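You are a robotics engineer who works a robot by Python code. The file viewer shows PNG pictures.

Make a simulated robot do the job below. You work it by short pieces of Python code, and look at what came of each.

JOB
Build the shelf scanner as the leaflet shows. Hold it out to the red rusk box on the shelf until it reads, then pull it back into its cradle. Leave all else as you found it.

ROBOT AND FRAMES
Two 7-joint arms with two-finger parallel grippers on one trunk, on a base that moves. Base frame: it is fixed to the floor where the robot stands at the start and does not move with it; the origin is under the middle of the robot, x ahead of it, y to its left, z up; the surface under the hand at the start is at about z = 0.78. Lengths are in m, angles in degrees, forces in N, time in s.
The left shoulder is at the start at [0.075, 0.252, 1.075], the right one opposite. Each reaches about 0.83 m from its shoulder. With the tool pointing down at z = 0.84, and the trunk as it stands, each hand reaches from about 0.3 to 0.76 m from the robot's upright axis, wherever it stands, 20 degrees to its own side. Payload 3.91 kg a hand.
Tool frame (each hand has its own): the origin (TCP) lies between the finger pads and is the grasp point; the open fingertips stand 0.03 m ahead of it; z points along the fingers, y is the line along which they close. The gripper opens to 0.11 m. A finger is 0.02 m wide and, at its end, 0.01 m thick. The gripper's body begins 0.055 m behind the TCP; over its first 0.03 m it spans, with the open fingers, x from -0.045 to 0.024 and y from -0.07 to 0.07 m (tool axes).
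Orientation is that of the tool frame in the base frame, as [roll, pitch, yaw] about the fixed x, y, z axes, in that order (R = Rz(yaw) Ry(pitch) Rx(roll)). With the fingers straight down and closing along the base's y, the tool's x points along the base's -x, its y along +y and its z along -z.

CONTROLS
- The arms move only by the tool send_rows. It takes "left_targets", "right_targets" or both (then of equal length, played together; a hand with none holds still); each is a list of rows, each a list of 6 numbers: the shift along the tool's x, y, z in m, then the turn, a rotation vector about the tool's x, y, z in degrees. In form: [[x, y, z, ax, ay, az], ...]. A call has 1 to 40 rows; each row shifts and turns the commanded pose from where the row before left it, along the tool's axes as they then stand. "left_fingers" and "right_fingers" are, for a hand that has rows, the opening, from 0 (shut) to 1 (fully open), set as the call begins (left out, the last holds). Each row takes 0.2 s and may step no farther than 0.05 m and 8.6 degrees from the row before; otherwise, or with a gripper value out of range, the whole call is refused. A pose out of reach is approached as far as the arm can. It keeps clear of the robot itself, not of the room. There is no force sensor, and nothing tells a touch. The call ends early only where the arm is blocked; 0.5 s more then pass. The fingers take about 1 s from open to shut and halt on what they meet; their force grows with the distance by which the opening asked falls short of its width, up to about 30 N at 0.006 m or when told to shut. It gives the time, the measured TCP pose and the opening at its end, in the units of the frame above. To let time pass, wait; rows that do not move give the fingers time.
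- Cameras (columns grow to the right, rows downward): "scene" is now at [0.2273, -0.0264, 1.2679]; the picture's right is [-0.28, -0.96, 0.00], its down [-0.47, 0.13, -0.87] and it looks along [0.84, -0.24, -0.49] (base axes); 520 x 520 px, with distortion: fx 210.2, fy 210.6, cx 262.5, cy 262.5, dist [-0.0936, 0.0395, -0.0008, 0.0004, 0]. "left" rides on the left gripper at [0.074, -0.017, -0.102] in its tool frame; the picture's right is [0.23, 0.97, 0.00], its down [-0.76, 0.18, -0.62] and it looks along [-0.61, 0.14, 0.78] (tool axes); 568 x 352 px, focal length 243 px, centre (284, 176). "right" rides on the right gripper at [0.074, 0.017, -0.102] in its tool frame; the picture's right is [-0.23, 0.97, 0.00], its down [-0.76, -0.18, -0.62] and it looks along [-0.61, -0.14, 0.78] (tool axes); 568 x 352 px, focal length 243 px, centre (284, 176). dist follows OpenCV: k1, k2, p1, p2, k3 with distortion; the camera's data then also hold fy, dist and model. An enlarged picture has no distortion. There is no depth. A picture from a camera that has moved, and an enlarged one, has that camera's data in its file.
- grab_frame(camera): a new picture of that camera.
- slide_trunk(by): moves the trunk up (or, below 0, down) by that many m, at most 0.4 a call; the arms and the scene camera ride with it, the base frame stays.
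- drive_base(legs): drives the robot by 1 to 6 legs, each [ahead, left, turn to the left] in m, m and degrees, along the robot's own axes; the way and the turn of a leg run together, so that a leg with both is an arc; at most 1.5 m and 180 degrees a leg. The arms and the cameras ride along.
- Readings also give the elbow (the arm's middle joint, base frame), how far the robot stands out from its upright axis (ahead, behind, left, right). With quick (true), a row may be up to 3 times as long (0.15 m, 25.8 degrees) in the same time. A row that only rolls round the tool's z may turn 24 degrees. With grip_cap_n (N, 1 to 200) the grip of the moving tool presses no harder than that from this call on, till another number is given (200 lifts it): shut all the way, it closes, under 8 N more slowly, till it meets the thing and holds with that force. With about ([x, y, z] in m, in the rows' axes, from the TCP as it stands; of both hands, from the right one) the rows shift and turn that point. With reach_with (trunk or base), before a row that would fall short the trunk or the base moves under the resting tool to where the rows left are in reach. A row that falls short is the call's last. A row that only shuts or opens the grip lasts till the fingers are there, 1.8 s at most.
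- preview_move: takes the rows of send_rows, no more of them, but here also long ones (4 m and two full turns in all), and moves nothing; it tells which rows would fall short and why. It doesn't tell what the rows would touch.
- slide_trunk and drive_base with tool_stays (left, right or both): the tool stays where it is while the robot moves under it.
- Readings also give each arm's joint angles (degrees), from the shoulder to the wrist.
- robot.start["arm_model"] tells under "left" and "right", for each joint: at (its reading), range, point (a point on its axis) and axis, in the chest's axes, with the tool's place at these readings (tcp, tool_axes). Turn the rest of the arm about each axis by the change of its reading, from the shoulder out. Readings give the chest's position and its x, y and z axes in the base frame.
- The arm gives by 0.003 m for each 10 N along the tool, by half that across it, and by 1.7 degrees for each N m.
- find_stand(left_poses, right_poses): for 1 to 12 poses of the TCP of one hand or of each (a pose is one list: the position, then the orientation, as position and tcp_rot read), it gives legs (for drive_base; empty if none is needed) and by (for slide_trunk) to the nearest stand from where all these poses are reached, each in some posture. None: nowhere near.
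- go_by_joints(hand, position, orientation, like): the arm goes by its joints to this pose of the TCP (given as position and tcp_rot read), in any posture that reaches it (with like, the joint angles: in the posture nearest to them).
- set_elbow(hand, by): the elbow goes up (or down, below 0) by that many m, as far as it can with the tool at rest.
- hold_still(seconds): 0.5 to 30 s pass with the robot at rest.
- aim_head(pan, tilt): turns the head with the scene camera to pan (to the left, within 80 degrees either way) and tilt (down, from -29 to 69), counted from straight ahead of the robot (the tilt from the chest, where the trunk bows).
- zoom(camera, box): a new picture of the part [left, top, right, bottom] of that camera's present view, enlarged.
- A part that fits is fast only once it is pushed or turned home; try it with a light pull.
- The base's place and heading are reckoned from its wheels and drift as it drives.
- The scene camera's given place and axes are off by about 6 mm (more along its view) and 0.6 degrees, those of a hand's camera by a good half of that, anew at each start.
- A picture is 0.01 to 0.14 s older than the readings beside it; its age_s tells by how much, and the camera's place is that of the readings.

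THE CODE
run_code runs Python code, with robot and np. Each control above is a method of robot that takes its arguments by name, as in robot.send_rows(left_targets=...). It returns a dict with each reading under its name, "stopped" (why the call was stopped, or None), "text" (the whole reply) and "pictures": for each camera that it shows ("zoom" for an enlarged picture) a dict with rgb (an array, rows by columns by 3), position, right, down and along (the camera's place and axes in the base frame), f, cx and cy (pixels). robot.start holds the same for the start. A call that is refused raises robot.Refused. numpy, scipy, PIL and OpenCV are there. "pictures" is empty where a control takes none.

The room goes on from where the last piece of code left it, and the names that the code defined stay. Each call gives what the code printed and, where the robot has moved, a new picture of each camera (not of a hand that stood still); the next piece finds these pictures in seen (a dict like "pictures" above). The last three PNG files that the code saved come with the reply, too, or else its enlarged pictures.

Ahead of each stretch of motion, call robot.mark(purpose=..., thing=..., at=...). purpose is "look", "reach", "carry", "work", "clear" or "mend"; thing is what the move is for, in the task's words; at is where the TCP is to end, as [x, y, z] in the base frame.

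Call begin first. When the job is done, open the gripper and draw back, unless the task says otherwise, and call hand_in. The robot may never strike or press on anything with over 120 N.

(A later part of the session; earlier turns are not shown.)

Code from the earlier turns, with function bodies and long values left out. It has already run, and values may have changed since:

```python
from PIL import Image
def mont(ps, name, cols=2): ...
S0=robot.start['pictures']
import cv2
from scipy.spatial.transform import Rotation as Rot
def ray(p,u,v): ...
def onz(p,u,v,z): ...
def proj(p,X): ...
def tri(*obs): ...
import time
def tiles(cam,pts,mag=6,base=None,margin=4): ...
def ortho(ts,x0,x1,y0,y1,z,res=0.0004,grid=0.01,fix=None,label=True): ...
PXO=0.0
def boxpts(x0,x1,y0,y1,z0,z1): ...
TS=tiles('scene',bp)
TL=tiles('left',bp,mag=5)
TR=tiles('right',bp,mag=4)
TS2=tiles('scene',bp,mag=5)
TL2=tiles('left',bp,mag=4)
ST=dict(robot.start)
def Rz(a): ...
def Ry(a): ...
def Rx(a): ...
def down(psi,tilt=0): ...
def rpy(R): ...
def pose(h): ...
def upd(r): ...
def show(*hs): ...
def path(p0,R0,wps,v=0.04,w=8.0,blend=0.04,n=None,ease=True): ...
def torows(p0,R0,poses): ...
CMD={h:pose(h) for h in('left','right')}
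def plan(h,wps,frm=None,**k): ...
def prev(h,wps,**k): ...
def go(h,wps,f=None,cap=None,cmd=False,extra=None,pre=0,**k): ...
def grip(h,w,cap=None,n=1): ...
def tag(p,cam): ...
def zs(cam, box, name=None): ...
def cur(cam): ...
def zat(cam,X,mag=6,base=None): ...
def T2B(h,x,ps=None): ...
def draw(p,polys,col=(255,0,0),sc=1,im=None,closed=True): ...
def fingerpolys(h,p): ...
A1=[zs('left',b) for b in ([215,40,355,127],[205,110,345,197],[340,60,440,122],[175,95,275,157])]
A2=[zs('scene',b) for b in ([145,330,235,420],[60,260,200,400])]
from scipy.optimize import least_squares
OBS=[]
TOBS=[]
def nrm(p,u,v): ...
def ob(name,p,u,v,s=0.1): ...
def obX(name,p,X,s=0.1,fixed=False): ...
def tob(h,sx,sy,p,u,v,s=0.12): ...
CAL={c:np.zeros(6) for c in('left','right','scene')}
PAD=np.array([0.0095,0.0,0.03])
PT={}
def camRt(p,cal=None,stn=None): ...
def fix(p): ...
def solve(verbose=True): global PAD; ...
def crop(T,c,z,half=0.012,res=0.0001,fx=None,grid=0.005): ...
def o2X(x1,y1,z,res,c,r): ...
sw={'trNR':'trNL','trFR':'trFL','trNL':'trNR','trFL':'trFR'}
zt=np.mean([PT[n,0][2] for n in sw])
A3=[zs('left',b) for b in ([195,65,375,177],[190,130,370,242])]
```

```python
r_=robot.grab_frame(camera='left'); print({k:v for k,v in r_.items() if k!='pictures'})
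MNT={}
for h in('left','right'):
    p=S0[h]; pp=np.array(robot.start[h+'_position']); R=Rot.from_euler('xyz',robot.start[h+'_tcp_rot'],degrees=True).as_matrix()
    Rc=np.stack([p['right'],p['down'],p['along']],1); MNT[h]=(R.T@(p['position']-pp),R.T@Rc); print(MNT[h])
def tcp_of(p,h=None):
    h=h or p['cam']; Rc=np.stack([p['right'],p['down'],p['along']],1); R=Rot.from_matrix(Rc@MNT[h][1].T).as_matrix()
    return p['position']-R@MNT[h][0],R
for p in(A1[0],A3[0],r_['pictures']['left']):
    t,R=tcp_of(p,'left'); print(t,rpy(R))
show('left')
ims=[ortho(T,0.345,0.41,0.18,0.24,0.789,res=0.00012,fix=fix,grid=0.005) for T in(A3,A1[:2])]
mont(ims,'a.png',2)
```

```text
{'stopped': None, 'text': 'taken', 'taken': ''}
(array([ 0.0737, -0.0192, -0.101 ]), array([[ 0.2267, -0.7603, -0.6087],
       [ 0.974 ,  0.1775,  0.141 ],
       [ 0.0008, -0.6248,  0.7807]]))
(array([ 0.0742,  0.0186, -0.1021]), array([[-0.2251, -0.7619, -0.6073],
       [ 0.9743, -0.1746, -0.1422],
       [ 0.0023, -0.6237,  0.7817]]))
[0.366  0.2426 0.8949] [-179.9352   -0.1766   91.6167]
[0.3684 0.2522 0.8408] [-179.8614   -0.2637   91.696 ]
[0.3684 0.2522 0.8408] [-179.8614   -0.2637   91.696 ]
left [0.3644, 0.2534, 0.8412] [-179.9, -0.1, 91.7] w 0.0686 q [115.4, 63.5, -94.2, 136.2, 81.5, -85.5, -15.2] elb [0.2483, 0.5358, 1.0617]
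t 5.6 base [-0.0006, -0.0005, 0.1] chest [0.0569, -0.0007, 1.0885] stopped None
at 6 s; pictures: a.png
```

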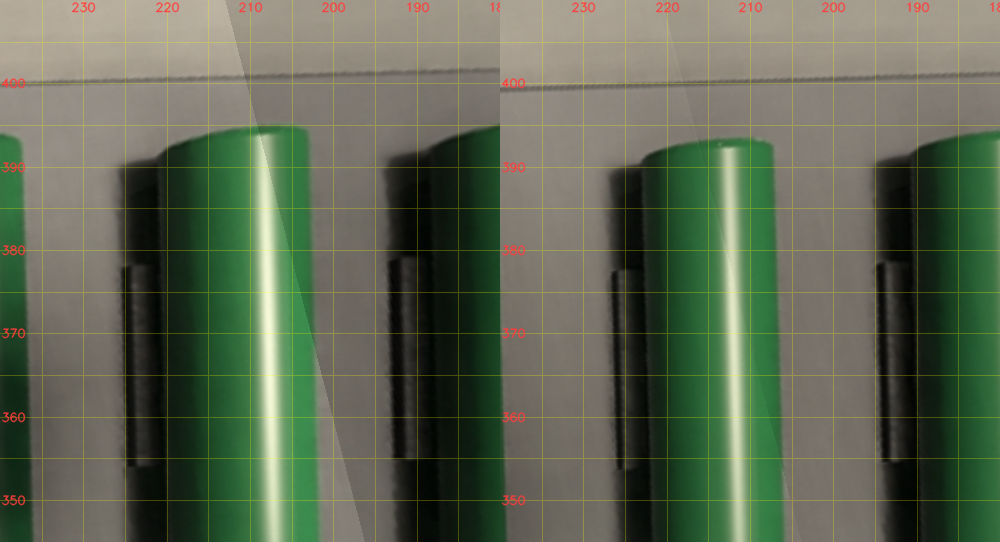

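```python
def mkG(s):
    a=np.array([-0.608,s*0.1415,0.7812]); a/=np.linalg.norm(a); r=np.array([s*a[1]*s,-a[0],0.]); r/=np.linalg.norm(r); d=np.cross(a,r)
    return np.array([0.074,-s*0.0172,-0.102]),np.stack([r,d,a],1)
G={'left':mkG(1),'right':mkG(-1)}; print(G)
def orth(R): U,_,Vt=np.linalg.svd(R); return U@Vt
def given(p): return np.array(p['position']),orth(np.stack([p['right'],p['down'],p['along']],1))
def tcp_cam(p):
    o,Rc=given(p); t,Rm=G[p['cam']]; R=Rc@Rm.T; return o-R@t,R
WCAM=0.5
def skey(p): return (p['cam'],)+tuple(np.round(p['position'],4))+tuple(np.round(p['along'],4))
def prior(p):
    """pose of the carrier (TCP for hands; the given camera for scene)"""
    if p['cam']=='scene': return given(p)
    a,A=tcp_cam(p); b,B=p['poses'][p['cam']]
    return WCAM*a+(1-WCAM)*b, orth(WCAM*A+(1-WCAM)*B)
DS={}
def mount(cam,c=None):
    c=CAL[cam] if c is None else c
    t,R=G[cam] if cam in G else (np.zeros(3),np.eye(3))
    return t+R@c[:3], R@Rot.from_rotvec(c[3:]).as_matrix()
def carrier(p,d=None):
    t,R=prior(p); d=DS.get(skey(p),np.zeros(6)) if d is None else d
    return t+d[:3], Rot.from_rotvec(d[3:]).as_matrix()@R
def camRt(p,d=None):
    t,R=carrier(p,d); m,M=mount(p['cam']); return t+R@m,R@M
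def fix(p,d=None):
    if p.get('fixed'): return p
    o,R=camRt(p,d); q=dict(p); q.update(position=o,right=R[:,0],down=R[:,1],along=R[:,2],fixed=True); return q
def intool(p):
    o,R=mount(p['cam']); q=dict(p); q.update(position=o,right=R[:,0],down=R[:,1],along=R[:,2],fixed=True); return q
def solve(verbose=True,sp=0.0008,sa=0.09):
    global PAD
    from collections import Counter
    cnt=Counter((o[0],o[1]['st']) for o in OBS); names=sorted(n for n in cnt if cnt[n]>=2)
    idx={n:i for i,n in enumerate(names)}; ob_=[o for o in OBS if (o[0],o[1]['st']) in idx]
    X0=[]
    for n in names:
        A=np.zeros((3,3));b=np.zeros(3)
        for o in ob_:
            if (o[0],o[1]['st'])==n:
                c,R=camRt(o[1]); d=R@o[2]; M=np.eye(3)-np.outer(d,d); A+=M; b+=M@c
        X0.append(np.linalg.solve(A+1e-9*np.eye(3),b))
    ci={'left':0,'right':1,'scene':2}
    stops={}
    for o in ob_: stops.setdefault(skey(o[1]),o[1])
    sk=list(stops); si={k:i for i,k in enumerate(sk)}; ns=len(sk)
    P0=np.array([prior(stops[k])[0] for k in sk]); R0_=np.array([prior(stops[k])[1] for k in sk])
    SI=np.array([si[skey(o[1])] for o in ob_]); CI=np.array([ci[o[1]['cam']] for o in ob_]); PI=np.array([idx[(o[0],o[1]['st'])] for o in ob_])
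    D=np.array([o[2] for o in ob_]); SG=np.radians([o[3] for o in ob_])
    TC=np.array([ci[o[0]] for o in TOBS]); TD=np.array([o[4] for o in TOBS]); TS_=np.radians([o[5] for o in TOBS])
    def res(x,full=False):
        C=x[:18].reshape(3,6); pad=x[18:21]; S=x[21:21+6*ns].reshape(-1,6); X=x[21+6*ns:].reshape(-1,3)
        ms=[mount(c,C[i]) for c,i in ci.items()]; m=np.array([a for a,_ in ms]); M=np.array([a for _,a in ms])
        Rs=Rot.from_rotvec(S[:,3:]).as_matrix()@R0_; Ps=P0+S[:,:3]
        v=np.einsum('nji,nj->ni',Rs[SI],X[PI]-Ps[SI])-m[CI]; v=np.einsum('nji,nj->ni',M[CI],v)
        dist=np.linalg.norm(v,axis=1,keepdims=True); e=v/dist-D
        Xt=np.array([[sx*pad[0],sy*(p['w'][h]/2+pad[1]),pad[2]] for h,sx,sy,p,_,_ in TOBS])
        vt=np.einsum('nji,nj->ni',M[TC],Xt-m[TC]); dt=np.linalg.norm(vt,axis=1,keepdims=True); et=vt/dt-TD
        if full: return np.linalg.norm(e,axis=1)*dist[:,0],np.linalg.norm(et,axis=1)*dt[:,0]
        pr=np.concatenate([C[:2,:3].ravel()/0.0025,C[:2,3:].ravel()/np.radians(0.35),C[2,:3]/[0.005,0.005,0.008],C[2,3:]/np.radians(0.55),(pad-[0.0095,0,0.03])/[0.001,0.001,0.0005],(S[:,:3]/sp).ravel(),(S[:,3:]/np.radians(sa)).ravel()])
        return np.concatenate([(e/SG[:,None]).ravel(),(et/TS_[:,None]).ravel(),pr])
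    x0=np.concatenate([CAL['left'],CAL['right'],CAL['scene'],PAD,np.ravel([DS.get(k,np.zeros(6)) for k in sk]),np.ravel(X0)])
    s=least_squares(res,x0,loss='soft_l1',f_scale=2.5,x_scale=1e-3); x=s.x
    for c,i in ci.items(): CAL[c]=x[6*i:6*i+6].copy()
    PAD=x[18:21].copy(); sd=np.sqrt(np.diag(np.linalg.inv(s.jac.T@s.jac)))
    for k,i in si.items(): DS[k]=x[21+6*i:27+6*i].copy()
    o0=21+6*ns
    for n,i in idx.items(): PT[n]=x[o0+3*i:o0+3+3*i].copy()
    e,et=res(x,True)
    if verbose:
        for c,i in ci.items(): print(c,'t mm',(CAL[c][:3]*1000).round(1),'r deg',np.degrees(CAL[c][3:]).round(2),'sd',(sd[6*i:6*i+3]*1000).round(1),np.degrees(sd[6*i+3:6*i+6]).round(2))
        print('pad',PAD,'tool res mm',(et*1000).round(1),'cost',round(s.cost,1))
        for n,i in idx.items():
            if verbose is True or any(n[0].startswith(v) for v in verbose):
                print(n,PT[n],'sd',(sd[o0+3*i:o0+3+3*i]*1000).round(1),'res',' '.join(ob_[k][1]['cam'][0]+'%.1f'%(e[k]*1000) for k in np.where(PI==i)[0]))
        if verbose is True or 'stops' in verbose:
            for k in sk:
                p=stops[k]
                if p['cam']=='scene': print('scene',(DS[k][:3]*1000).round(1)); continue
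                t,_=carrier(p); print(p['cam'],t,'cam-true',((tcp_cam(p)[0]-t)*1000).round(1),'read-true',((p['poses'][p['cam']][0]-t)*1000).round(1))
for c in CAL: CAL[c]=np.zeros(6)
solve()
A3l=zs('left',[360,110,455,169]); A3f=[zs('left',[175,95,275,157]),zs('left',[300,120,400,182])]
def bright(im,g=0.6): return (255*(im/255.)**g).astype(np.uint8)
mont([bright(zs('left',b)['rgb']) for b in([205,70,300,129],[270,85,365,144])]+[A3l],'a.png')
A3c=[zs('left',b) for b in([205,70,300,129],[270,85,365,144])]
```

```text
{'left': (array([ 0.074 , -0.0172, -0.102 ]), array([[ 0.2267, -0.7609, -0.608 ],
       [ 0.974 ,  0.1771,  0.1415],
       [ 0.    , -0.6243,  0.7812]])), 'right': (array([ 0.074 ,  0.0172, -0.102 ]), array([[-0.2267, -0.7609, -0.608 ],
       [ 0.974 , -0.1771, -0.1415],
       [ 0.    , -0.6243,  0.7812]]))}
left t mm [ 1.3 -0.1  3. ] r deg [-0.17 -0.02  0.28] sd [0.6 0.6 1.3] [0.19 0.22 0.13]
right t mm [ 3.7  1.  -4.4] r deg [-0.17 -0.09 -0.51] sd [0.8 0.8 1.3] [0.25 0.26 0.15]
scene t mm [ 0.2  2.5 -2.9] r deg [-0.42  0.12 -0.03] sd [2.7 3.1 2.9] [0.4  0.34 0.27]
pad [0.0097 0.0003 0.03  ] tool res mm [0.1 0.  0.1 0.1 0.2 0.3 0.3 0.6 0.2 0.  0.1] cost 9.1
('lensA', 0) [0.4552 0.2585 0.7966] sd [1.4 1.1 2.7] res l0.0 l0.2 s0.3
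('postL', 0) [ 0.4315 -0.0485  0.9641] sd [1.2 1.2 2.8] res s0.1 l0.2 r0.2
('postR', 0) [ 0.4382 -0.2678  0.9636] sd [2.5 1.4 4.8] res s0.1 r0.1
('sFL', 0) [0.4592 0.0241 0.9301] sd [1.5 1.3 3.2] res s0.1 l0.1 r0.2
('sFR', 0) [ 0.4603 -0.0037  0.9298] sd [1.5 1.3 3.2] res s0.1 l0.1 r0.1
('sNL', 0) [0.3994 0.0224 0.9304] sd [1.2 1.3 3.1] res s0.1 l0.1 r0.1
('sNR', 0) [ 0.4003 -0.0054  0.9302] sd [1.2 1.2 3. ] res s0.1 l0.0 r0.1
('trFL', 0) [0.3973 0.2664 0.7869] sd [1.  1.1 3.1] res s0.2 l0.0 l0.1
('trFR', 0) [0.4014 0.1373 0.7862] sd [0.9 1.5 2.2] res s0.5 l0.1 l0.4
('trNL', 0) [0.3284 0.2639 0.7851] sd [1.  1.1 3.1] res s0.6 l0.1
('trNR', 0) [0.3324 0.1348 0.785 ] sd [1.  1.6 2.2] res s0.0 l0.0
scene [-0.   0.1 -0.1]
left [0.3638 0.2419 0.8948] cam-true [ 0.2  0.2 -0.9] read-true [-0.  -0.3  0.5]
scene [-0.  -0.1  0.1]
left [0.4308 0.0303 1.2711] cam-true [ 0.2 -1.2 -0.4] read-true [-0.1  0.9  0.6]
right [ 0.3261 -0.2827  1.2093] cam-true [-0.3  0.8  0.1] read-true [-0.  -0.4  0.1]
at 6 s; pictures: a.png
```

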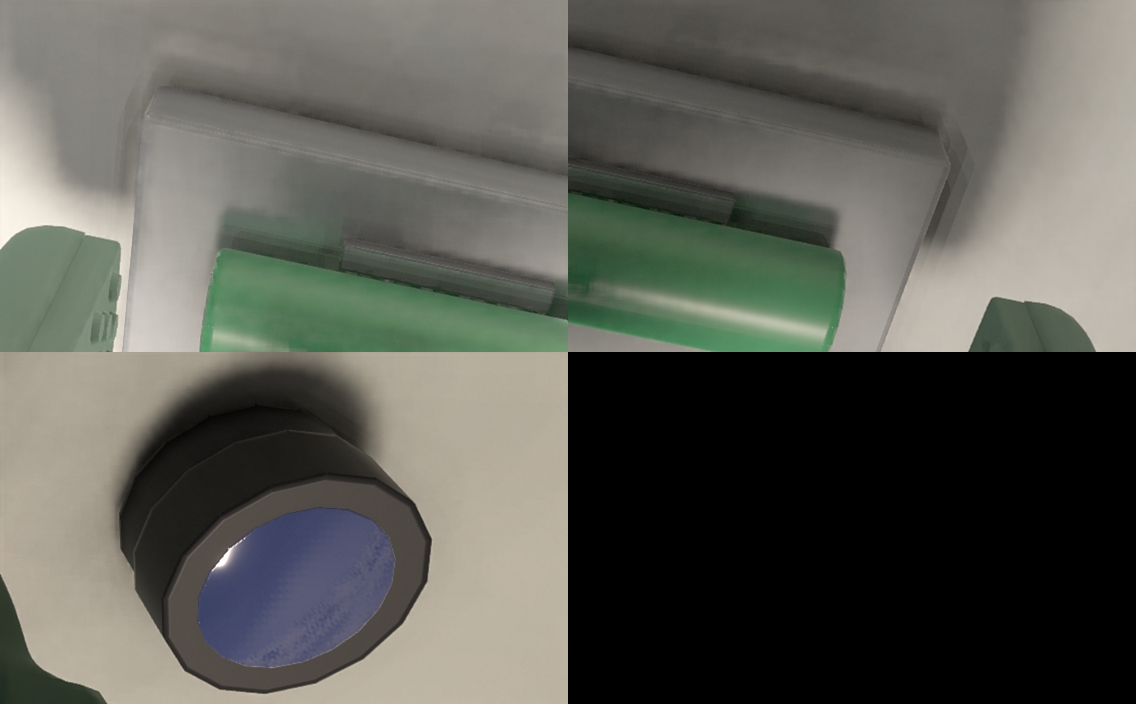

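```python
ob('trNL',A3c[0],145,119,0.15); ob('trFL',A3c[1],382,166,0.15); ob('lensA',A3l,297,235)
solve(['tr','lens','stops'])
from scipy.ndimage import map_coordinates, gaussian_filter
def pj(p,X):
    Q=np.asarray(X,float)-p['position']; z=Q@p['along']
    return np.stack([p['f']*(Q@p['right'])/z+p['cx']-PXO,p['f']*(Q@p['down'])/z+p['cy']-PXO],-1)
def feat(p,mode):
    key='_f'+mode
    if key not in p['cache']:
        im=p['rgb'].astype(np.float32)
        if mode=='green': F=((im[...,1]-0.5*(im[...,0]+im[...,2]))/(im.sum(-1)+25))[...,None]*400
        elif mode=='yellow': F=((im[...,0]-im[...,2])/(im.sum(-1)+25))[...,None]*300
        else: F=np.sqrt(im)*16
        p['cache'][key]=gaussian_filter(F,(0.8,0.8,0))
    return p['cache'][key]
def seg(a,b,step=0.0012,trim=0.0005):
    a=np.array(a,float);b=np.array(b,float);L=np.linalg.norm(b-a); n=max(2,int(round(L/step/2)*2)) if step<1 else int(step)
    t=np.linspace(trim/L,1-trim/L,n)[:,None]; return a+t*(b-a),np.tile((b-a)/L,(n,1))
def cat(ls): return np.concatenate([l[0] for l in ls]),np.concatenate([l[1] for l in ls])
def efit(pics,model,x0,sig,ks=(10,6,3,2),mode='rgb',thr=2.0,mask=None,verbose=True):
    """pics: fixed zoom pictures; model(x,p)->(points,tangents[,sign]); edge-based fit"""
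    x0=np.array(x0,float); x=x0.copy(); sig=np.array(sig,float)
    for p in pics: p.setdefault('cache',{})
    for k in ks:
        data=[]
        for p in pics:
            m=model(x,p); P,T=m[0],m[1]; uv=pj(p,P); t=pj(p,P+1e-4*T)-uv; t/=np.linalg.norm(t,axis=1,keepdims=True)+1e-12; n=np.stack([-t[:,1],t[:,0]],1)
            F=feat(p,mode); H,W=F.shape[:2]
            ok=(uv[:,0]>k+2)&(uv[:,0]<W-k-3)&(uv[:,1]>k+2)&(uv[:,1]<H-k-3)
            if len(m)>2: ok&=m[2]
            if mask is not None: ok&=mask(p,uv)
            I=np.where(ok)[0]
            if len(I)==0: continue
            s=np.arange(-k-1,k+1.01,0.5); S=uv[I,None]+s[None,:,None]*n[I,None]
            prof=sum(np.stack([map_coordinates(F[...,c],[S[...,1]+o*t[I,None,1],S[...,0]+o*t[I,None,0]],order=1,mode='nearest') for c in range(F.shape[2])],-1) for o in(-1.5,0,1.5))/3
            g=np.linalg.norm(prof[:,2:]-prof[:,:-2],axis=-1)/np.sqrt(F.shape[2]); s2=s[1:-1]
            j=np.argmax((g*np.exp(-0.5*(s2/(1.2*k))**2))[:,1:-1],1)+1; ar=np.arange(len(I))
            a,b,c=g[ar,j-1],g[ar,j],g[ar,j+1]; den=a-2*b+c; off=s2[j]+0.5*np.clip(np.where(den<-1e-9,0.5*(a-c)/np.where(den<-1e-9,den,-1),0),-1,1)
            good=b>thr
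            data.append((p,I[good],(uv[I]+off[:,None]*n[I])[good],n[I][good],np.minimum(b[good]/(3*thr),1)))
        def res(x,pr=True):
            out=[((pj(p,model(x,p)[0][I])-q)*n).sum(1)*w for p,I,q,n,w in data]
            return np.concatenate(out+([(x-x0)/sig*1.0] if pr else []))
        s=least_squares(res,x,loss='cauchy' if k<8 else 'soft_l1',f_scale=max(1.0,k/4),x_scale=sig); x=s.x
    e=res(x,False)
    if verbose: print('efit n',len(e),'med px %.2f'%np.median(np.abs(e)),'x',x)
    return x
def dots(p,P,im=None,col=(255,0,0),g=0.75):
    im=bright(p['rgb'],g) if im is None else im
    for u,v in pj(p,P):
        if 0<=u<im.shape[1] and 0<=v<im.shape[0]: cv2.circle(im,(int(round(u*8)),int(round(v*8))),7,col,-1,cv2.LINE_AA,3)
    return im
def cylsil(c,a,r,L,o,n=16,ends=True,ch=0.0006):
    """outline of a cylinder seen from o"""
    a=a/np.linalg.norm(a); w=o-c; w=w-(w@a)*a; D=np.linalg.norm(w); e1=w/D; e2=np.cross(a,e1); th=np.arccos(r/D); out=[]
    for s in(1,-1):
        q=c+r*(np.cos(th)*e1+s*np.sin(th)*e2); out.append(seg(q-a*L/2,q+a*L/2,step=n,trim=0.003))
    if ends:
        for s in(1,-1):
            seen_=((o-c)@a*s>L/2)
            ph=np.linspace(-0.75,0.75,n//2)*th if not seen_ else np.pi+np.linspace(-0.75,0.75,n//2)*(np.pi-th)
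            out.append((c+s*a*(L/2-ch*0.3)+(r-ch*0.5)*(np.cos(ph)[:,None]*e1+np.sin(ph)[:,None]*e2),-np.sin(ph)[:,None]*e1+np.cos(ph)[:,None]*e2))
    return cat(out)
def m_cells(x,p):
    a=np.array([np.cos(x[3]),np.sin(x[3]),0]); b=np.array([a[1],-a[0],0])
    return cat([cylsil(x[:3]+b*x[4]*i,a,x[5],x[6],p['position']) for i in range(3)])
x0=[0.3655,0.2497,0.795,np.radians(1.7),0.032,0.00725,0.0505]; sg=[.003,.003,.003,.02,.001,.0005,.001]
for P in(A1[:2],A3,A1[:2]+A3+A2[:1]):
    xc=efit([fix(p) for p in P],m_cells,x0,sg,mode='green',ks=(14,8,4,2))
mont([dots(fix(p),m_cells(xc,fix(p))[0]) for p in(A3[0],A1[0])],'a.png')
print(carrier(A3[0])[0])
```

```text
left t mm [ 1.2 -0.1  3.1] r deg [-0.17  0.02  0.29] sd [0.6 0.5 1.3] [0.18 0.21 0.13]
right t mm [ 3.6  1.  -4.3] r deg [-0.16 -0.06 -0.5 ] sd [0.8 0.8 1.3] [0.25 0.25 0.15]
scene t mm [ 0.2  2.5 -2.9] r deg [-0.41  0.09  0.  ] sd [2.7 3.1 2.9] [0.39 0.34 0.26]
pad [0.0097 0.0002 0.03  ] tool res mm [0.1 0.  0.1 0.1 0.2 0.3 0.3 0.6 0.2 0.  0.1] cost 9.7
('lensA', 0) [0.4549 0.2586 0.7974] sd [1.2 1.  2.2] res l0.1 l0.2 s0.3 l0.0
('trFL', 0) [0.3973 0.2666 0.7874] sd [0.8 1.  2.5] res s0.2 l0.2 l0.1 l0.2
('trFR', 0) [0.4013 0.1376 0.7867] sd [0.8 1.4 1.9] res s0.5 l0.1 l0.4
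('trNL', 0) [0.3284 0.264  0.7861] sd [0.7 1.  2.5] res s0.6 l0.2 l0.2
('trNR', 0) [0.3325 0.1351 0.7855] sd [0.8 1.5 2. ] res s0.1 l0.0
scene [-0.   0.1 -0.1]
left [0.3638 0.242  0.895 ] cam-true [ 0.2  0.2 -1.1] read-true [-0.  -0.4  0.3]
scene [-0.  -0.1  0. ]
left [0.4308 0.0304 1.2711] cam-true [ 0.2 -1.2 -0.4] read-true [-0.1  0.8  0.6]
right [ 0.3261 -0.2826  1.2094] cam-true [-0.3  0.8  0.1] read-true [-0.  -0.5  0. ]
left [0.3654 0.2525 0.8403] cam-true [ 1.  -0.7 -0.4] read-true [-1.   0.9  0.9]
efit n 168 med px 0.21 x [0.3634 0.2486 0.794  0.0296 0.0321 0.0067 0.0499]
efit n 202 med px 0.14 x [0.3633 0.2485 0.7941 0.0277 0.0321 0.0067 0.05  ]
efit n 509 med px 0.26 x [0.3633 0.2489 0.795  0.0292 0.0319 0.0066 0.0497]
[0.3654 0.2525 0.8403]
at 6 s; pictures: a.png
```

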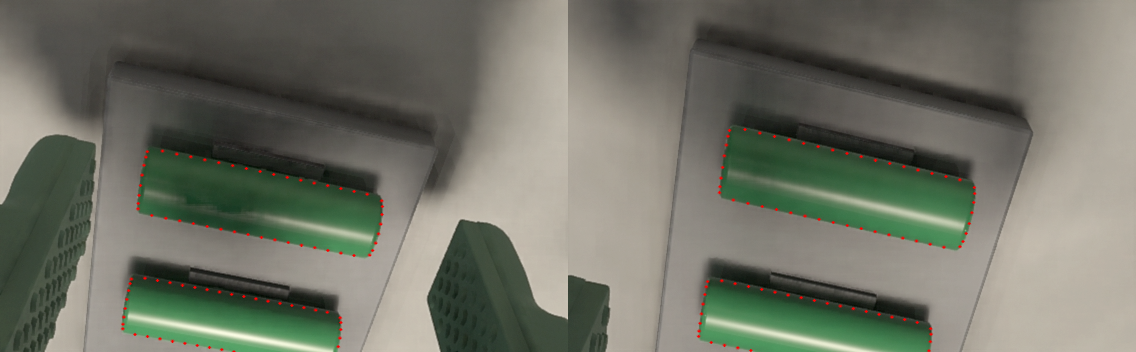

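```python
for T,pts in ((TS,dict(tabFL=(227,75),tabNR=(507,367),clip2=(366,218))),
              (TL,dict(tabFL=(258,114),tabNR=(541,404),clip2=(399,260))),
              (TR,dict(tabFL=(267,110),tabNR=(543,400),clip2=(398,256)))):
    for n,(c,r_) in pts.items(): obX(n,T[-1],o2X(0.48,0.085,0.939,0.0002,c,r_),0.15)
solve(['tab','clip','sF'])
```

```text
left t mm [ 1.2 -0.1  3.1] r deg [-0.17  0.02  0.29] sd [0.6 0.5 1.3] [0.18 0.21 0.13]
right t mm [ 3.6  1.  -4.3] r deg [-0.17 -0.06 -0.49] sd [0.8 0.8 1.3] [0.25 0.25 0.14]
scene t mm [ 0.2  2.5 -3. ] r deg [-0.4   0.09 -0.01] sd [2.7 3.1 2.8] [0.38 0.33 0.26]
pad [0.0097 0.0002 0.03  ] tool res mm [0.1 0.  0.1 0.1 0.2 0.3 0.3 0.6 0.2 0.  0.1] cost 9.9
('clip2', 0) [0.4297 0.0097 0.9384] sd [1.5 1.3 3.3] res s0.2 l0.2 r0.6
('sFL', 0) [0.4593 0.0243 0.9302] sd [1.4 1.2 3.2] res s0.2 l0.1 r0.2
('sFR', 0) [ 0.4603 -0.0034  0.9298] sd [1.4 1.2 3.1] res s0.1 l0.1 r0.2
('tabFL', 0) [0.4595 0.0376 0.9366] sd [1.7 1.4 3.5] res s0.1 l0.1 r0.2
('tabNR', 0) [ 0.4011 -0.0186  0.9368] sd [1.3 1.2 3.2] res s0.1 l0.1 r0.3
at 6 s; pictures: none, as the robot has not moved
```

```python
def go(h,wps,f=None,cap=None,extra=None,pre=0,post=0,**k):
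    rows,ps=plan(h,wps,frm=CMD[h],**k)
    rows=[[0]*6]*pre+rows+[[0]*6]*post
    for i in range(0,len(rows),40):
        a={h+'_targets':rows[i:i+40]}
        if f is not None: a[h+'_fingers']=float(f)/0.11
        if cap is not None: a['grip_cap_n']=cap
        if extra: a.update(extra)
        r=upd(robot.send_rows(**a))
        if r['stopped']: print('STOPPED',r['stopped'],r['text']); break
    CMD[h]=ps[-1]
    p,R=pose(h); e=(p-ps[-1][0])*1000
    print('go',h,len(rows),'rows ->',p,'err mm',e.round(1),'deg',Rot.from_matrix(R@ps[-1][1].T).as_rotvec(degrees=True).round(2),'w',ST[h+'_grip_width'])
    if r['stopped']: CMD[h]=pose(h); raise RuntimeError('stopped')
    return r
CMD['left']=carrier(A3[0])
cell0=np.array([0.3633,0.2487,0.794]); cellb=np.array([np.sin(0.029),-np.cos(0.029),0])*0.032
r=go('left',[(cell0+[0,0,0.0315],down(-88.35))],v=0.008)
r=grip('left',0)
def cellhand():
    p=zs('left',[215,80,355,167]); q=intool(p)
    def m(x,p): return cylsil(x[:3],np.array([x[3],1,x[4]]),0.0067,0.0499,p['position'],ends=False)
    return p,q
p,q=cellhand()
def m_cell(x,p): return cylsil(x[:3],np.array([x[3],1,x[4]]),0.0067,0.0499,p['position'],n=24)
x=efit([q],m_cell,[0,0,0.0315,0,0],[.003,.0003,.002,.02,.02],mode='green',ks=(14,8,4,2))
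Image.fromarray(dots(q,m_cell(x,q)[0])).save('a.png')
```

```text
go left 4 rows -> [0.3618 0.2486 0.8262] err mm [-1.5 -0.1  0.7] deg [-0.28 -0.51  0.15] w 0.0686
grip left 0.0492 [0.3617, 0.2484, 0.8261] None
efit n 72 med px 0.47 x [ 0.0015  0.      0.0311 -0.0203  0.0443]
at 8 s; pictures: scene, left, a.png
```

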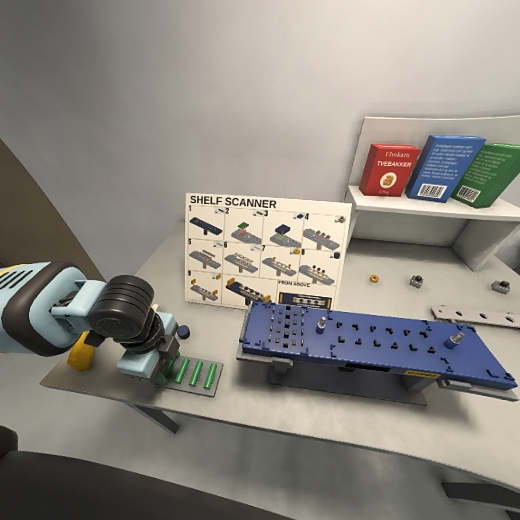

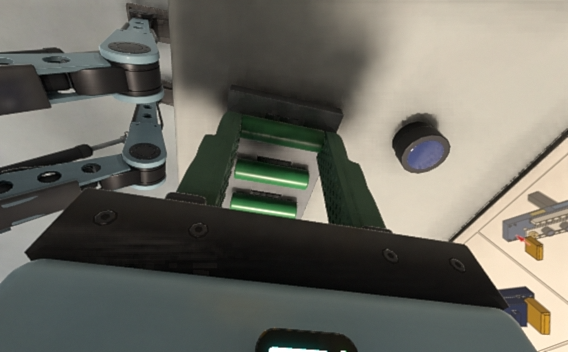

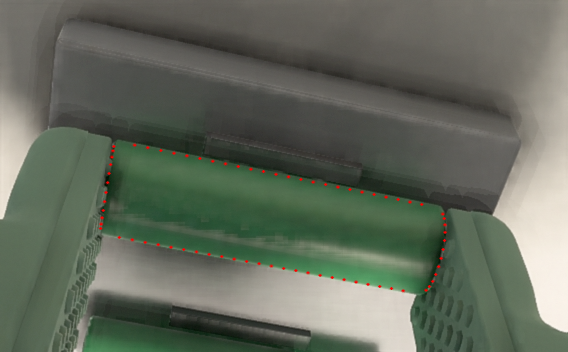

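```python
robot.mark(purpose='carry', thing='first cell', at=[0.4598,0.0104,0.9685])
c0=CMD['left'][0]
r=go('left',[(c0+[0,0,0.03],None),([0.385,0.21,0.99],down(-55)),([0.4598,0.0104,0.997],down(1.65))],blend=0.07)
show('left')
B1=[zs('left',b) for b in ([190,0,380,118],[190,85,380,203],[60,0,250,118],[60,85,250,203],[320,20,510,138])]
mont(B1[:4],'a.png')
```

```text
go left 14 rows -> [0.4564 0.0067 0.9973] err mm [-3.4 -3.7  0.3] deg [ 0.01 -0.5  -0.35] w 0.0492
left [0.4564, 0.0067, 0.9973] [-180.0, 0.5, -178.7] w 0.0492 q [136.4, 15.0, -88.7, 98.1, 104.7, -93.0, 85.0] elb [0.3935, 0.3092, 1.1637]
t 11.0 base [-0.0006, -0.0005, 0.1] chest [0.0579, 0.0008, 1.0884] stopped None
at 11 s; pictures: scene, left, a.png
```

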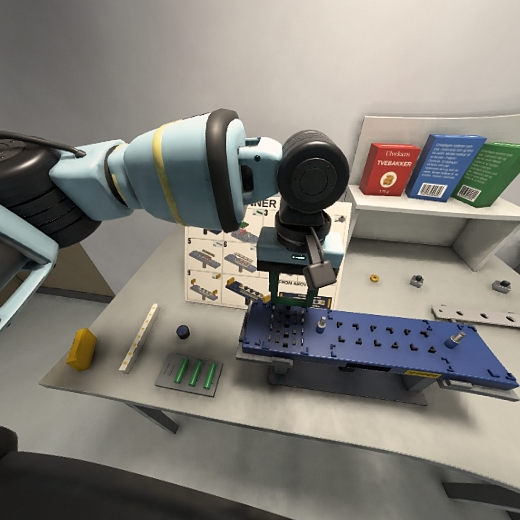

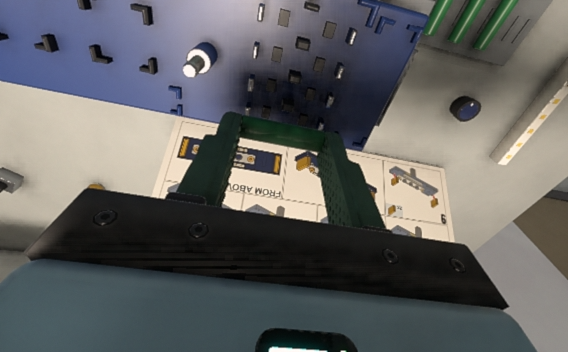

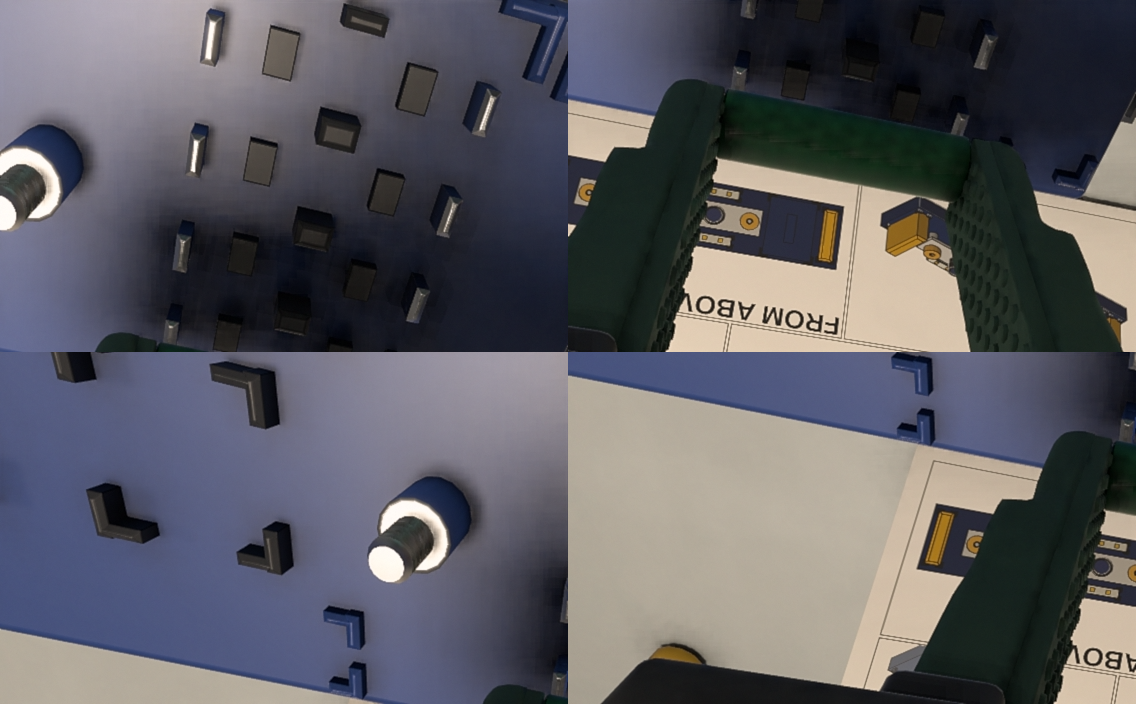

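```python
ob('sNR',B1[0],280,53,.07); ob('sNL',B1[0],416,89,.07); ob('sFR',B1[1],228,82,.1); ob('sFL',B1[1],337,104,.1); ob('postL',B1[2],386,211,.07); ob('tabNR',B1[0],211,39,.15); ob('tabFL',B1[1],391,124,.3)
B1l=zs('left',[418,80,512,139]); B1t=zs('left',[420,0,560,87])
mont([B1l,B1t],'b.png')
solve(['s','post','tab','stops'])
B1+= [zs('left',[0,0,190,118])]
Image.fromarray(bright(ortho(B1,0.375,0.485,-0.15,0.09,PT['sNL',0][2],res=0.0002,fix=fix),0.7)).save('a.png')
```

```text
left t mm [ 1.3 -0.2  3. ] r deg [-0.2  -0.    0.26] sd [0.5 0.5 1.2] [0.17 0.18 0.12]
right t mm [ 4.1  0.9 -4.3] r deg [-0.2  -0.22 -0.53] sd [0.7 0.7 1.2] [0.23 0.2  0.14]
scene t mm [ 0.9  3.3 -2.4] r deg [-0.37  0.05  0.01] sd [2.6 2.8 2.7] [0.37 0.32 0.24]
pad [0.0097 0.0003 0.03  ] tool res mm [0.1 0.  0.1 0.1 0.3 0.3 0.3 0.6 0.2 0.  0.1] cost 11.5
('postL', 0) [ 0.4323 -0.0487  0.9627] sd [0.9 0.7 1.9] res s0.1 l0.2 r0.2 l0.0
('postR', 0) [ 0.4392 -0.2686  0.9618] sd [2.2 1.1 3.7] res s0.0 r0.0
('sFL', 0) [0.4601 0.024  0.9284] sd [1.2 0.8 2.4] res s0.1 l0.0 r0.2 l0.0
('sFR', 0) [ 0.4612 -0.0038  0.928 ] sd [1.2 0.7 2.3] res s0.1 l0.2 r0.1 l0.0
('sNL', 0) [0.4003 0.0222 0.9285] sd [0.8 0.8 2.2] res s0.1 l0.3 r0.3 l0.0
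('sNR', 0) [ 0.4011 -0.0057  0.9284] sd [0.8 0.7 2.2] res s0.1 l0.3 r0.2 l0.0
('tabFL', 0) [0.46   0.0373 0.9347] sd [1.4 1.  2.8] res s0.5 l0.4 r0.2 l0.8
('tabNR', 0) [ 0.4015 -0.0189  0.9353] sd [0.9 0.8 2.4] res s0.3 l0.3 r0.3 l0.1
scene [-0.   0.1 -0. ]
left [0.3639 0.2419 0.895 ] cam-true [ 0.1  0.2 -1.1] read-true [-0.1 -0.3  0.3]
scene [-0.  -0.1 -0. ]
left [0.4311 0.0303 1.2711] cam-true [ 0.  -1.1 -0.4] read-true [-0.4  0.9  0.6]
right [ 0.3262 -0.2828  1.2093] cam-true [-0.4  0.9  0.1] read-true [-0.1 -0.3  0.1]
left [0.3655 0.2525 0.8402] cam-true [ 0.9 -0.7 -0.3] read-true [-1.1  0.9  1. ]
left [0.4565 0.0071 0.997 ] cam-true [ 0.8 -0.2 -0.7] read-true [-0.1 -0.4  0.3]
at 11 s; pictures: b.png, a.png
```

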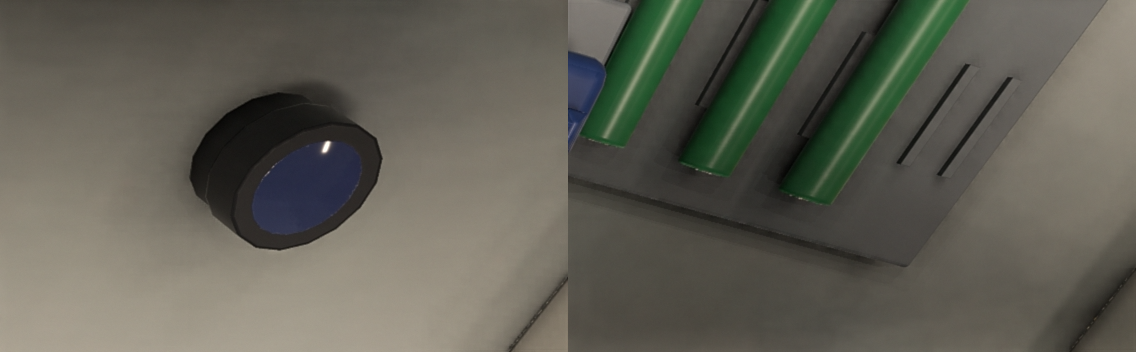

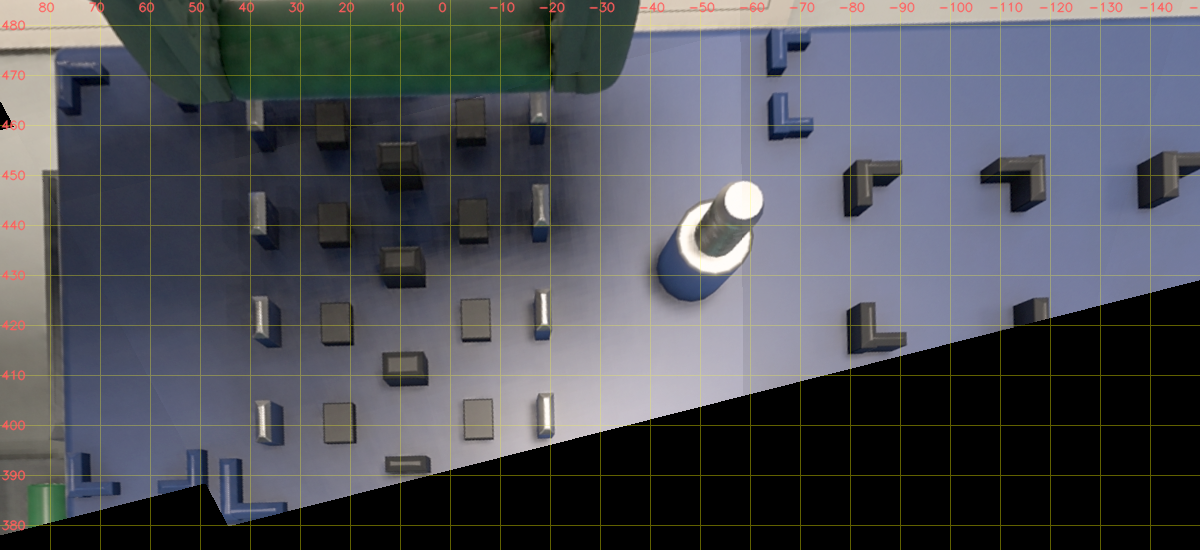

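```python
def inframe(p,F):
    o,R=F; q=dict(fix(p)); q.update(position=R.T@(q['position']-o),right=R.T@q['right'],down=R.T@q['down'],along=R.T@q['along'],fixed=True); q['cache']=p.setdefault('cache',{}); return q
sd_=np.array([PT[n,0] for n in('sFL','sFR','sNL','sNR')])
yaw=np.degrees(np.arctan2(*(sd_[0]+sd_[1]-sd_[2]-sd_[3])[[1,0]])); d=PT['postR',0]-PT['postL',0]; yaw2=np.degrees(np.arctan2(d[0],-d[1])); print(yaw,yaw2,np.linalg.norm(d))
PF=(sd_.mean(0)-[0,0,0.003],Rz(1.75))
for n in('postL','postR','tabNR','tabFL','clip2'): print(n,PF[1].T@(PT[n,0]-PF[0]))
def po(T,x0,x1,y0,y1,z,res=0.0002,g=0.7,grid=0.01,F=None): return bright(ortho([inframe(p,F or PF) for p in T],x0,x1,y0,y1,z,res=res,grid=grid),g)
mont([po(TL,-0.052,0.052,-0.165,0.075,0.0),po(TR,-0.052,0.052,-0.34,-0.10,0.0)],'a.png',1)
```

```text
1.760433214232021 1.7875333789511896 0.2199280652780317
postL [-0.0002 -0.058   0.0374]
postR [-0.     -0.2779  0.0365]
tabNR [-0.03   -0.0271  0.01  ]
tabFL [0.0301 0.0272 0.0094]
clip2 [-0.0003  0.0002  0.0115]
at 11 s; pictures: a.png
```

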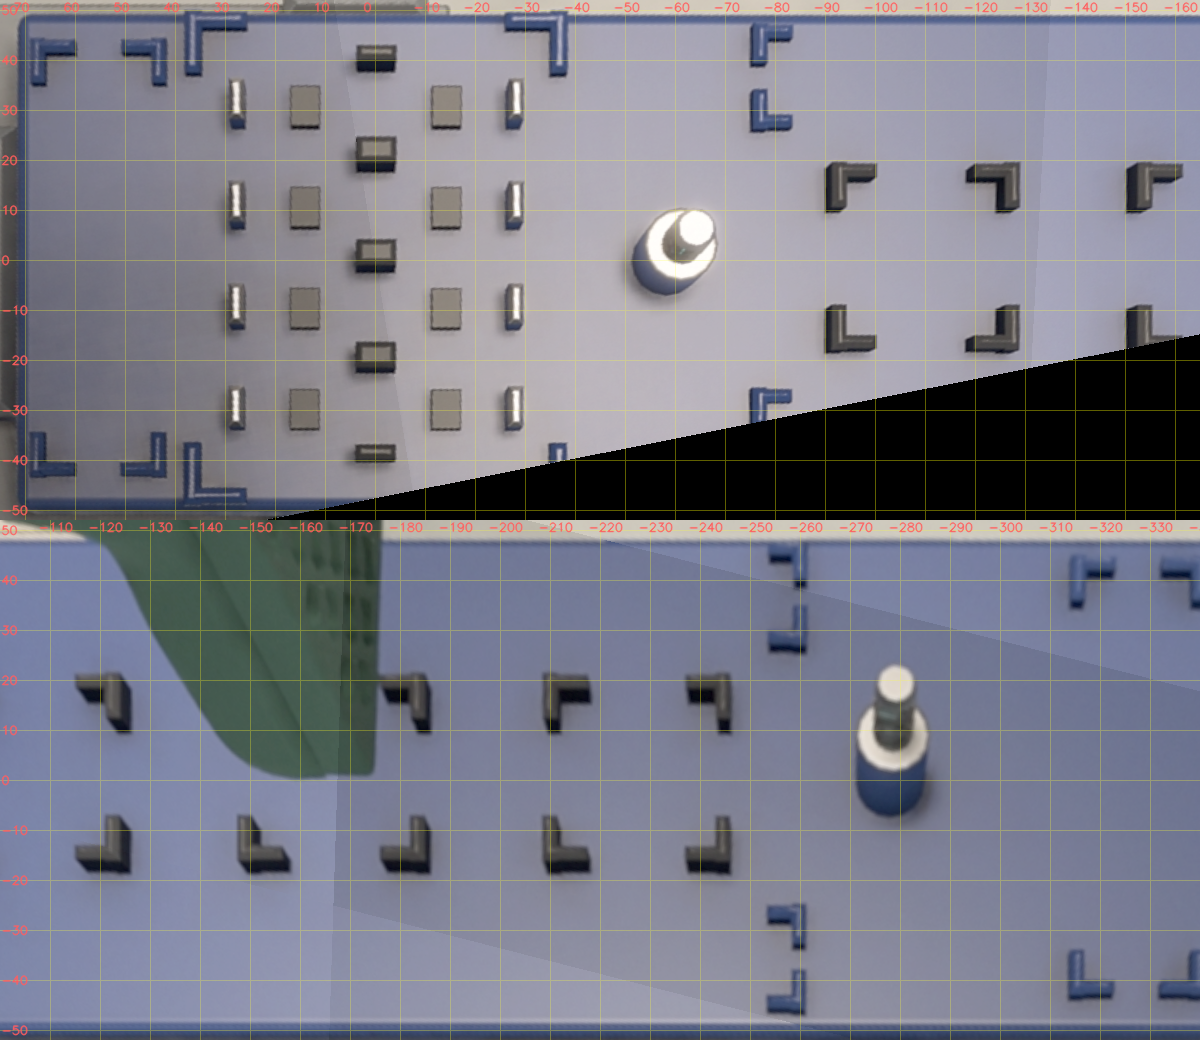

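```python
mm=1e-3
FAM={'mod':[18.2,18.2,9,3.0],'cov':[48.8,38.0,12,3.0],'bum':[43.3,13.4,8.5,3.0],'bar':[10.2,93.0,8,2.8]}
SEATS={'mod':[(0,-108),(0,-168),(0,-228)],'cov':[(0,0)],'bum':[(0,55.1),(0,-327.1)],'bar':[(36,-168),(-36,-168)]}
POST=dict(top=37.2,rt=3.3,col=21.0,rc=6.3,rb=6.9)
def Lpolys(f,c,d=None):
    hx,hy,l,t=d if d is not None else FAM[f]; out=[]
    for sx in(1,-1):
        for sy in(1,-1):
            P=np.array([[hx,hy],[hx-l,hy],[hx-l,hy-t],[hx-t,hy-t],[hx-t,hy-l],[hx,hy-l]])*[sx,sy]+c
            out.append((P if sx*sy>0 else P[::-1])*mm)
    return out
def base_edges(polys,o,z=0,n=4,minang=0.06,both=False):
    Ps,Ts,Vs=[],[],[]
    for P in polys:
        for i in range(len(P)):
            a=np.append(P[i],z); b=np.append(P[(i+1)%len(P)],z); t=(b-a)/np.linalg.norm(b-a); nn=np.array([t[1],-t[0],0])
            q,tt=seg(a,b,step=n,trim=0.0006); w=o-q; Ps.append(q); Ts.append(tt); Vs.append((w@nn)/np.linalg.norm(w,axis=1)>(-2 if both else minang))
    return np.concatenate(Ps),np.concatenate(Ts),np.concatenate(Vs)
def rect(cx,cy,hx,hy): return np.array([[hx,hy],[-hx,hy],[-hx,-hy],[hx,-hy]])+[cx,cy]
def circ(c,r,n=20,a0=0,a1=2*np.pi):
    a=np.linspace(a0,a1,n,endpoint=False); return np.array(c)+r*np.stack([np.cos(a),np.sin(a),0*a],1),np.stack([-np.sin(a),np.cos(a),0*a],1),np.ones(n,bool)
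def cat3(ls): return tuple(np.concatenate([l[k] if len(l)>k else np.ones(len(l[0]),bool) for l in ls]) for k in range(3))
EXC=set()
def plate_model(o,fam=None,post=None):
    fam=fam or FAM; post=post or POST; L=[]
    for f in SEATS:
        for i,c in enumerate(SEATS[f]):
            if f+str(i) in EXC: continue
            L.append(base_edges(Lpolys(f,np.array(c),fam[f]),o))
    for i,x in enumerate((30,10,-10,-30)):
        if 'cell%d'%i in EXC: continue
        R_=[rect(x,y,4,3)*mm for y in(14,-14)]
        L.append(base_edges(R_,o,z=0.003,n=6,both=True))
    for i,y in enumerate((-58,-278)):
        if 'top%d'%i not in EXC: L.append(circ([0,y*mm,post['top']*mm],post['rt']*mm,24))
        if 'post%d'%i not in EXC:
            a=np.arctan2(o[1]-y*mm,o[0]); L.append(circ([0,y*mm,0],post['rb']*mm,14,a-1.2,a+1.3))
    return cat3(L)
def handmask(p,uv):
    im=p['rgb'].astype(int); c=p.setdefault('cache',{})
    if 'hm' not in c:
        g=cv2.GaussianBlur(p['rgb'],(0,0),2).astype(int); m=((g[...,1]>g[...,2]+4)&(g[...,1]>g[...,0]+4)).astype(np.uint8)
        c['hm']=cv2.dilate(cv2.morphologyEx(m,cv2.MORPH_OPEN,np.ones((5,5))),np.ones((13,13)))
    H,W=c['hm'].shape; ok=c['hm'][np.clip(uv[:,1],0,H-1).astype(int),np.clip(uv[:,0],0,W-1).astype(int)]==0
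    if p['cam'] in G:   # gripper body covers the low part of the view
        y=(uv[:,1]-p['cy'])/p['f']; x=(uv[:,0]-p['cx'])/p['f']; s=1 if p['cam']=='left' else -1
        ok&=y<0.145+s*0.145*x
    return ok
def rigid(x,piv):
    R=Rot.from_rotvec(x[3:6]).as_matrix(); return R,piv+x[:3]-R@piv
def locate(pics,show_=None,ks=(12,7,4,2),sp=0.002,syaw=0.2,F=None,model=None,verbose=True,stilt=0.07):
    """refit the stop's pose on the plate; gives the TCP pose in the base frame"""
    F=F or PF; Q=[inframe(p,F) for p in pics]; o=Q[0]['position']; t,R=carrier(pics[0]); piv=F[1].T@(t-F[0]); piv[2]=0
    M=(model or plate_model)(o)
    def m(x,p):
        Rr,tt=rigid(x,piv); return M[0]@Rr.T+tt,M[1]@Rr.T,M[2]
    x=efit(Q,m,np.zeros(6),[sp,sp,sp,np.radians(stilt/3),np.radians(stilt/3),np.radians(syaw)],ks=ks,mask=handmask,verbose=False)
    Rr,tt=rigid(x,piv)
    tp=Rr.T@(F[1].T@(t-F[0])-tt); Rp=Rr.T@F[1].T@R
    t2,R2=F[0]+F[1]@tp,F[1]@Rp
    t0,R0=prior(pics[0]); DS[skey(pics[0])]=np.concatenate([t2-t0,Rot.from_matrix(R2@R0.T).as_rotvec()])
    if verbose: print('locate: shift from readings mm',((t2-t0)*1000).round(1),np.degrees(DS[skey(pics[0])][3:]).round(2),'TCP on plate',(tp*1000).round(1),'rot',Rot.from_matrix(Rp@down(0).T).as_euler('xyz',degrees=True).round(2))
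    if show_ is not None:
        mont([dots(q,M[0][M[2]][handmask(q,pj(q,M[0][M[2]]))]) for q in [inframe(pics[i],F) for i in show_]],'a.png')
    return t2,R2
t,R=locate(B1,show_=[0,1,2,4])
```

```text
locate: shift from readings mm [-0.8  0.1  0.6] [0.24 0.01 0.14] TCP on plate [25.3 -3.1 72.2] rot [ 0.21 -0.42 -0.27]
at 11 s; pictures: a.png
```

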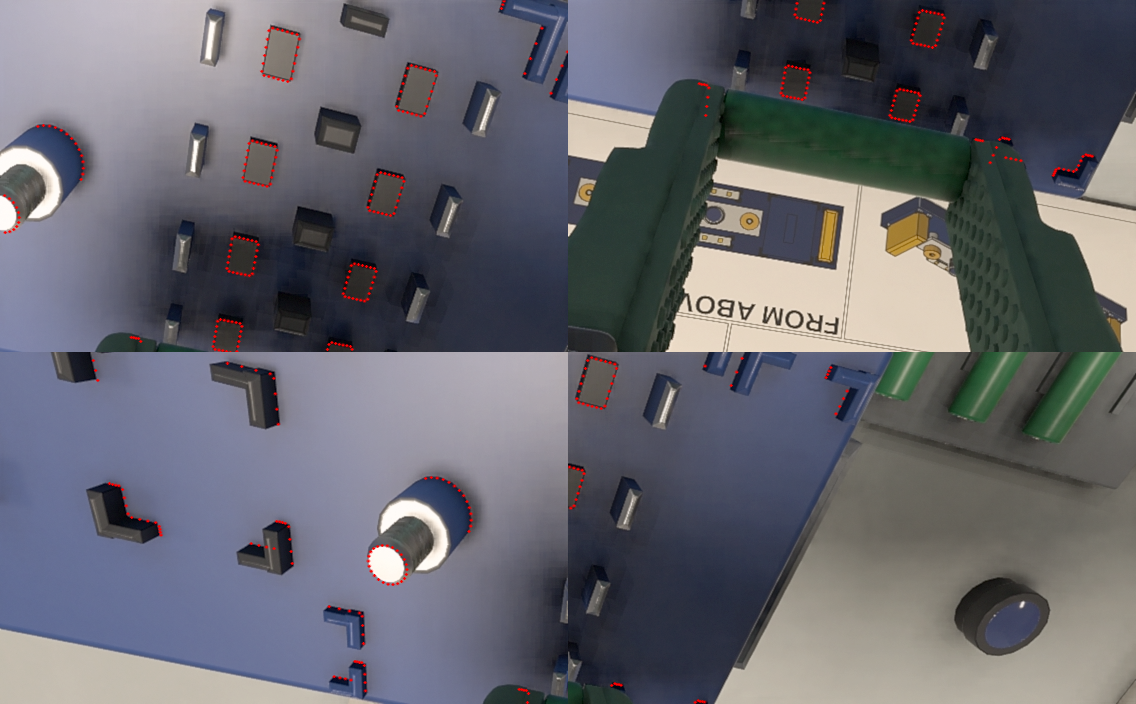

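```python
def handmask(p,uv):
    c=p.setdefault('cache',{})
    if 'hm2' not in c:
        g=cv2.GaussianBlur(p['rgb'].astype(np.float32),(0,0),2.5); m=((g[...,1]>1.1*g[...,2]+0.5)&(g[...,1]>1.08*g[...,0]+0.5)).astype(np.uint8)
        c['hm2']=cv2.dilate(cv2.morphologyEx(m,cv2.MORPH_OPEN,np.ones((5,5))),np.ones((13,13)))
    H,W=c['hm2'].shape; ok=c['hm2'][np.clip(uv[:,1],0,H-1).astype(int),np.clip(uv[:,0],0,W-1).astype(int)]==0
    if p['cam'] in G:
        y=(uv[:,1]-p['cy'])/p['f']; x=(uv[:,0]-p['cx'])/p['f']; s=1 if p['cam']=='left' else -1
        ok&=y<0.145+s*0.145*x
    return ok
def refine(groups,ks=(6,3,2)):
    Q=[];keys=list(FAM)
    for gi,g in enumerate(groups):
        for p in g:
            if 'dist' in p or p['f']<400: continue
            q=inframe(p,PF); q['gi']=gi; Q.append(q)
    nf=4*len(keys); pk=['top','rt','rb']
    x0=np.concatenate([np.ravel([FAM[k] for k in keys]),[POST[k] for k in pk],np.zeros(6*len(groups))])
    sg=np.concatenate([np.full(nf,0.7),[1,.3,.3],np.tile([.001,.001,.001,.0005,.0005,.001],len(groups))])
    memo={}
    def m(x,p):
        k=(p['gi'],x[:nf+3].tobytes())
        if k not in memo:
            if len(memo)>300: memo.clear()
            memo[k]=plate_model(p['position'],{f:x[4*i:4*i+4] for i,f in enumerate(keys)},dict(POST,**dict(zip(pk,x[nf:nf+3]))))
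        M=memo[k]; Rr,tt=rigid(x[nf+3+6*p['gi']:][:6],np.array([0,p['position'][1],0])); return M[0]@Rr.T+tt,M[1]@Rr.T,M[2]
    x=efit(Q,m,x0,sg,ks=ks,mask=handmask,verbose=False)
    for i,f in enumerate(keys): FAM[f]=list(x[4*i:4*i+4].round(2))
    POST.update(zip(pk,x[nf:nf+3].round(2))); print(FAM,POST); print((x[nf+3:].reshape(-1,6)*[1e3,1e3,1e3,57.3,57.3,57.3]).round(2))
solve(False)
t0=time.time(); refine([B1,TS,TL,TR]); print(time.time()-t0)
t,R=locate(B1)
def cell_in_hand(ref=(0,0,0.0315),save='a.png'):
    p=zs('left',[225,90,345,164]); q=intool(p)
    x=efit([q],m_cell,list(ref)+[0,0],[.003,.0002,.0004,.004,.002],mode='rgb',ks=(14,8,4,2),thr=1.0)
    if save: Image.fromarray(dots(q,m_cell(x,q)[0],g=0.5)).save(save)
    return x
xh=cell_in_hand()
```

```text
{'mod': [np.float64(18.48), np.float64(18.56), np.float64(9.11), np.float64(3.13)], 'cov': [np.float64(49.02), np.float64(38.23), np.float64(12.76), np.float64(3.76)], 'bum': [np.float64(43.56), np.float64(13.65), np.float64(9.32), np.float64(3.35)], 'bar': [np.float64(10.5), np.float64(93.52), np.float64(8.18), np.float64(3.19)]} {'top': np.float64(36.95), 'rt': np.float64(3.04), 'col': 21.0, 'rc': 6.3, 'rb': np.float64(7.09)}
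[[ 0.3  -0.03  0.11  0.02 -0.01 -0.21]
 [ 0.6  -0.05 -0.36  0.18 -0.01 -0.04]
 [-0.17  0.09  2.35  0.06 -0.27 -0.05]
 [-0.88  0.2   1.81 -0.38 -0.21 -0.23]]
34.458433628082275
locate: shift from readings mm [-0.7  0.4  0.1] [-0.02  0.01  0.2 ] TCP on plate [25.3 -2.7 71.6] rot [-0.04 -0.41 -0.21]
efit n 72 med px 0.81 x [ 0.0018 -0.      0.0307  0.0015  0.0005]
at 11 s; pictures: a.png
```

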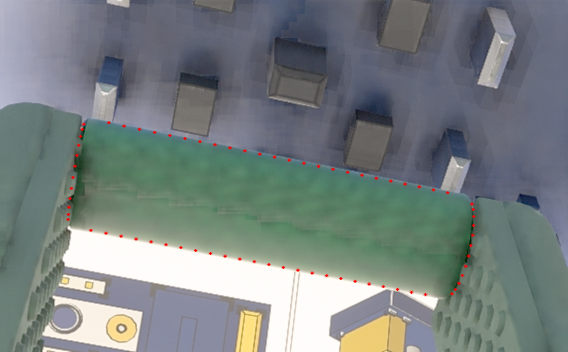

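```python
def onplate(seat,intool_=(0,0,0),psi=0,tilt=0,F=None):
    F=F or PF; R=F[1]@down(psi,tilt); return F[0]+F[1]@np.array(seat,float)-R@np.array(intool_,float),R
def partonplate(h,xt,ps=None):
    t,R=ps or CMD[h]; return (PF[1].T@(t+R@np.array(xt)-PF[0])*1000).round(2)
CMD['left']=(t,R); ch=np.array([0.0015,0,0.0311])
r=go('left',[onplate([0.030,0,0.0195],ch)],v=0.012)
def look(h,boxes=None,**k):
    if boxes is None: boxes=([190,0,380,118],[190,85,380,203],[40,0,230,118],[340,20,530,138]) if h=='left' else ([188,0,378,118],[188,85,378,203],[338,0,528,118],[38,20,228,138])
    P=[zs(h,b) for b in boxes]; return P,locate(P,**k)
B2,ps=look('left',show_=[0,1])
print(partonplate('left',ch,ps), tcp_cam(B2[0])[0]-ps[0], pose('left')[0]-ps[0])
```

```text
go left 4 rows -> [0.4643 0.0122 0.9776] err mm [2.1 2.1 1.7] deg [-0.1  -0.   -0.05] w 0.0492
locate: shift from readings mm [ 0.2 -0.7 -0.7] [-0.02  0.01  0.18] TCP on plate [33.1  0.4 51.1] rot [-0.14  0.01  0.13]
[31.6   0.33 20.04] [-0.0009 -0.0003  0.0002] [0.0005 0.0016 0.0011]
at 12 s; pictures: scene, left, a.png
```

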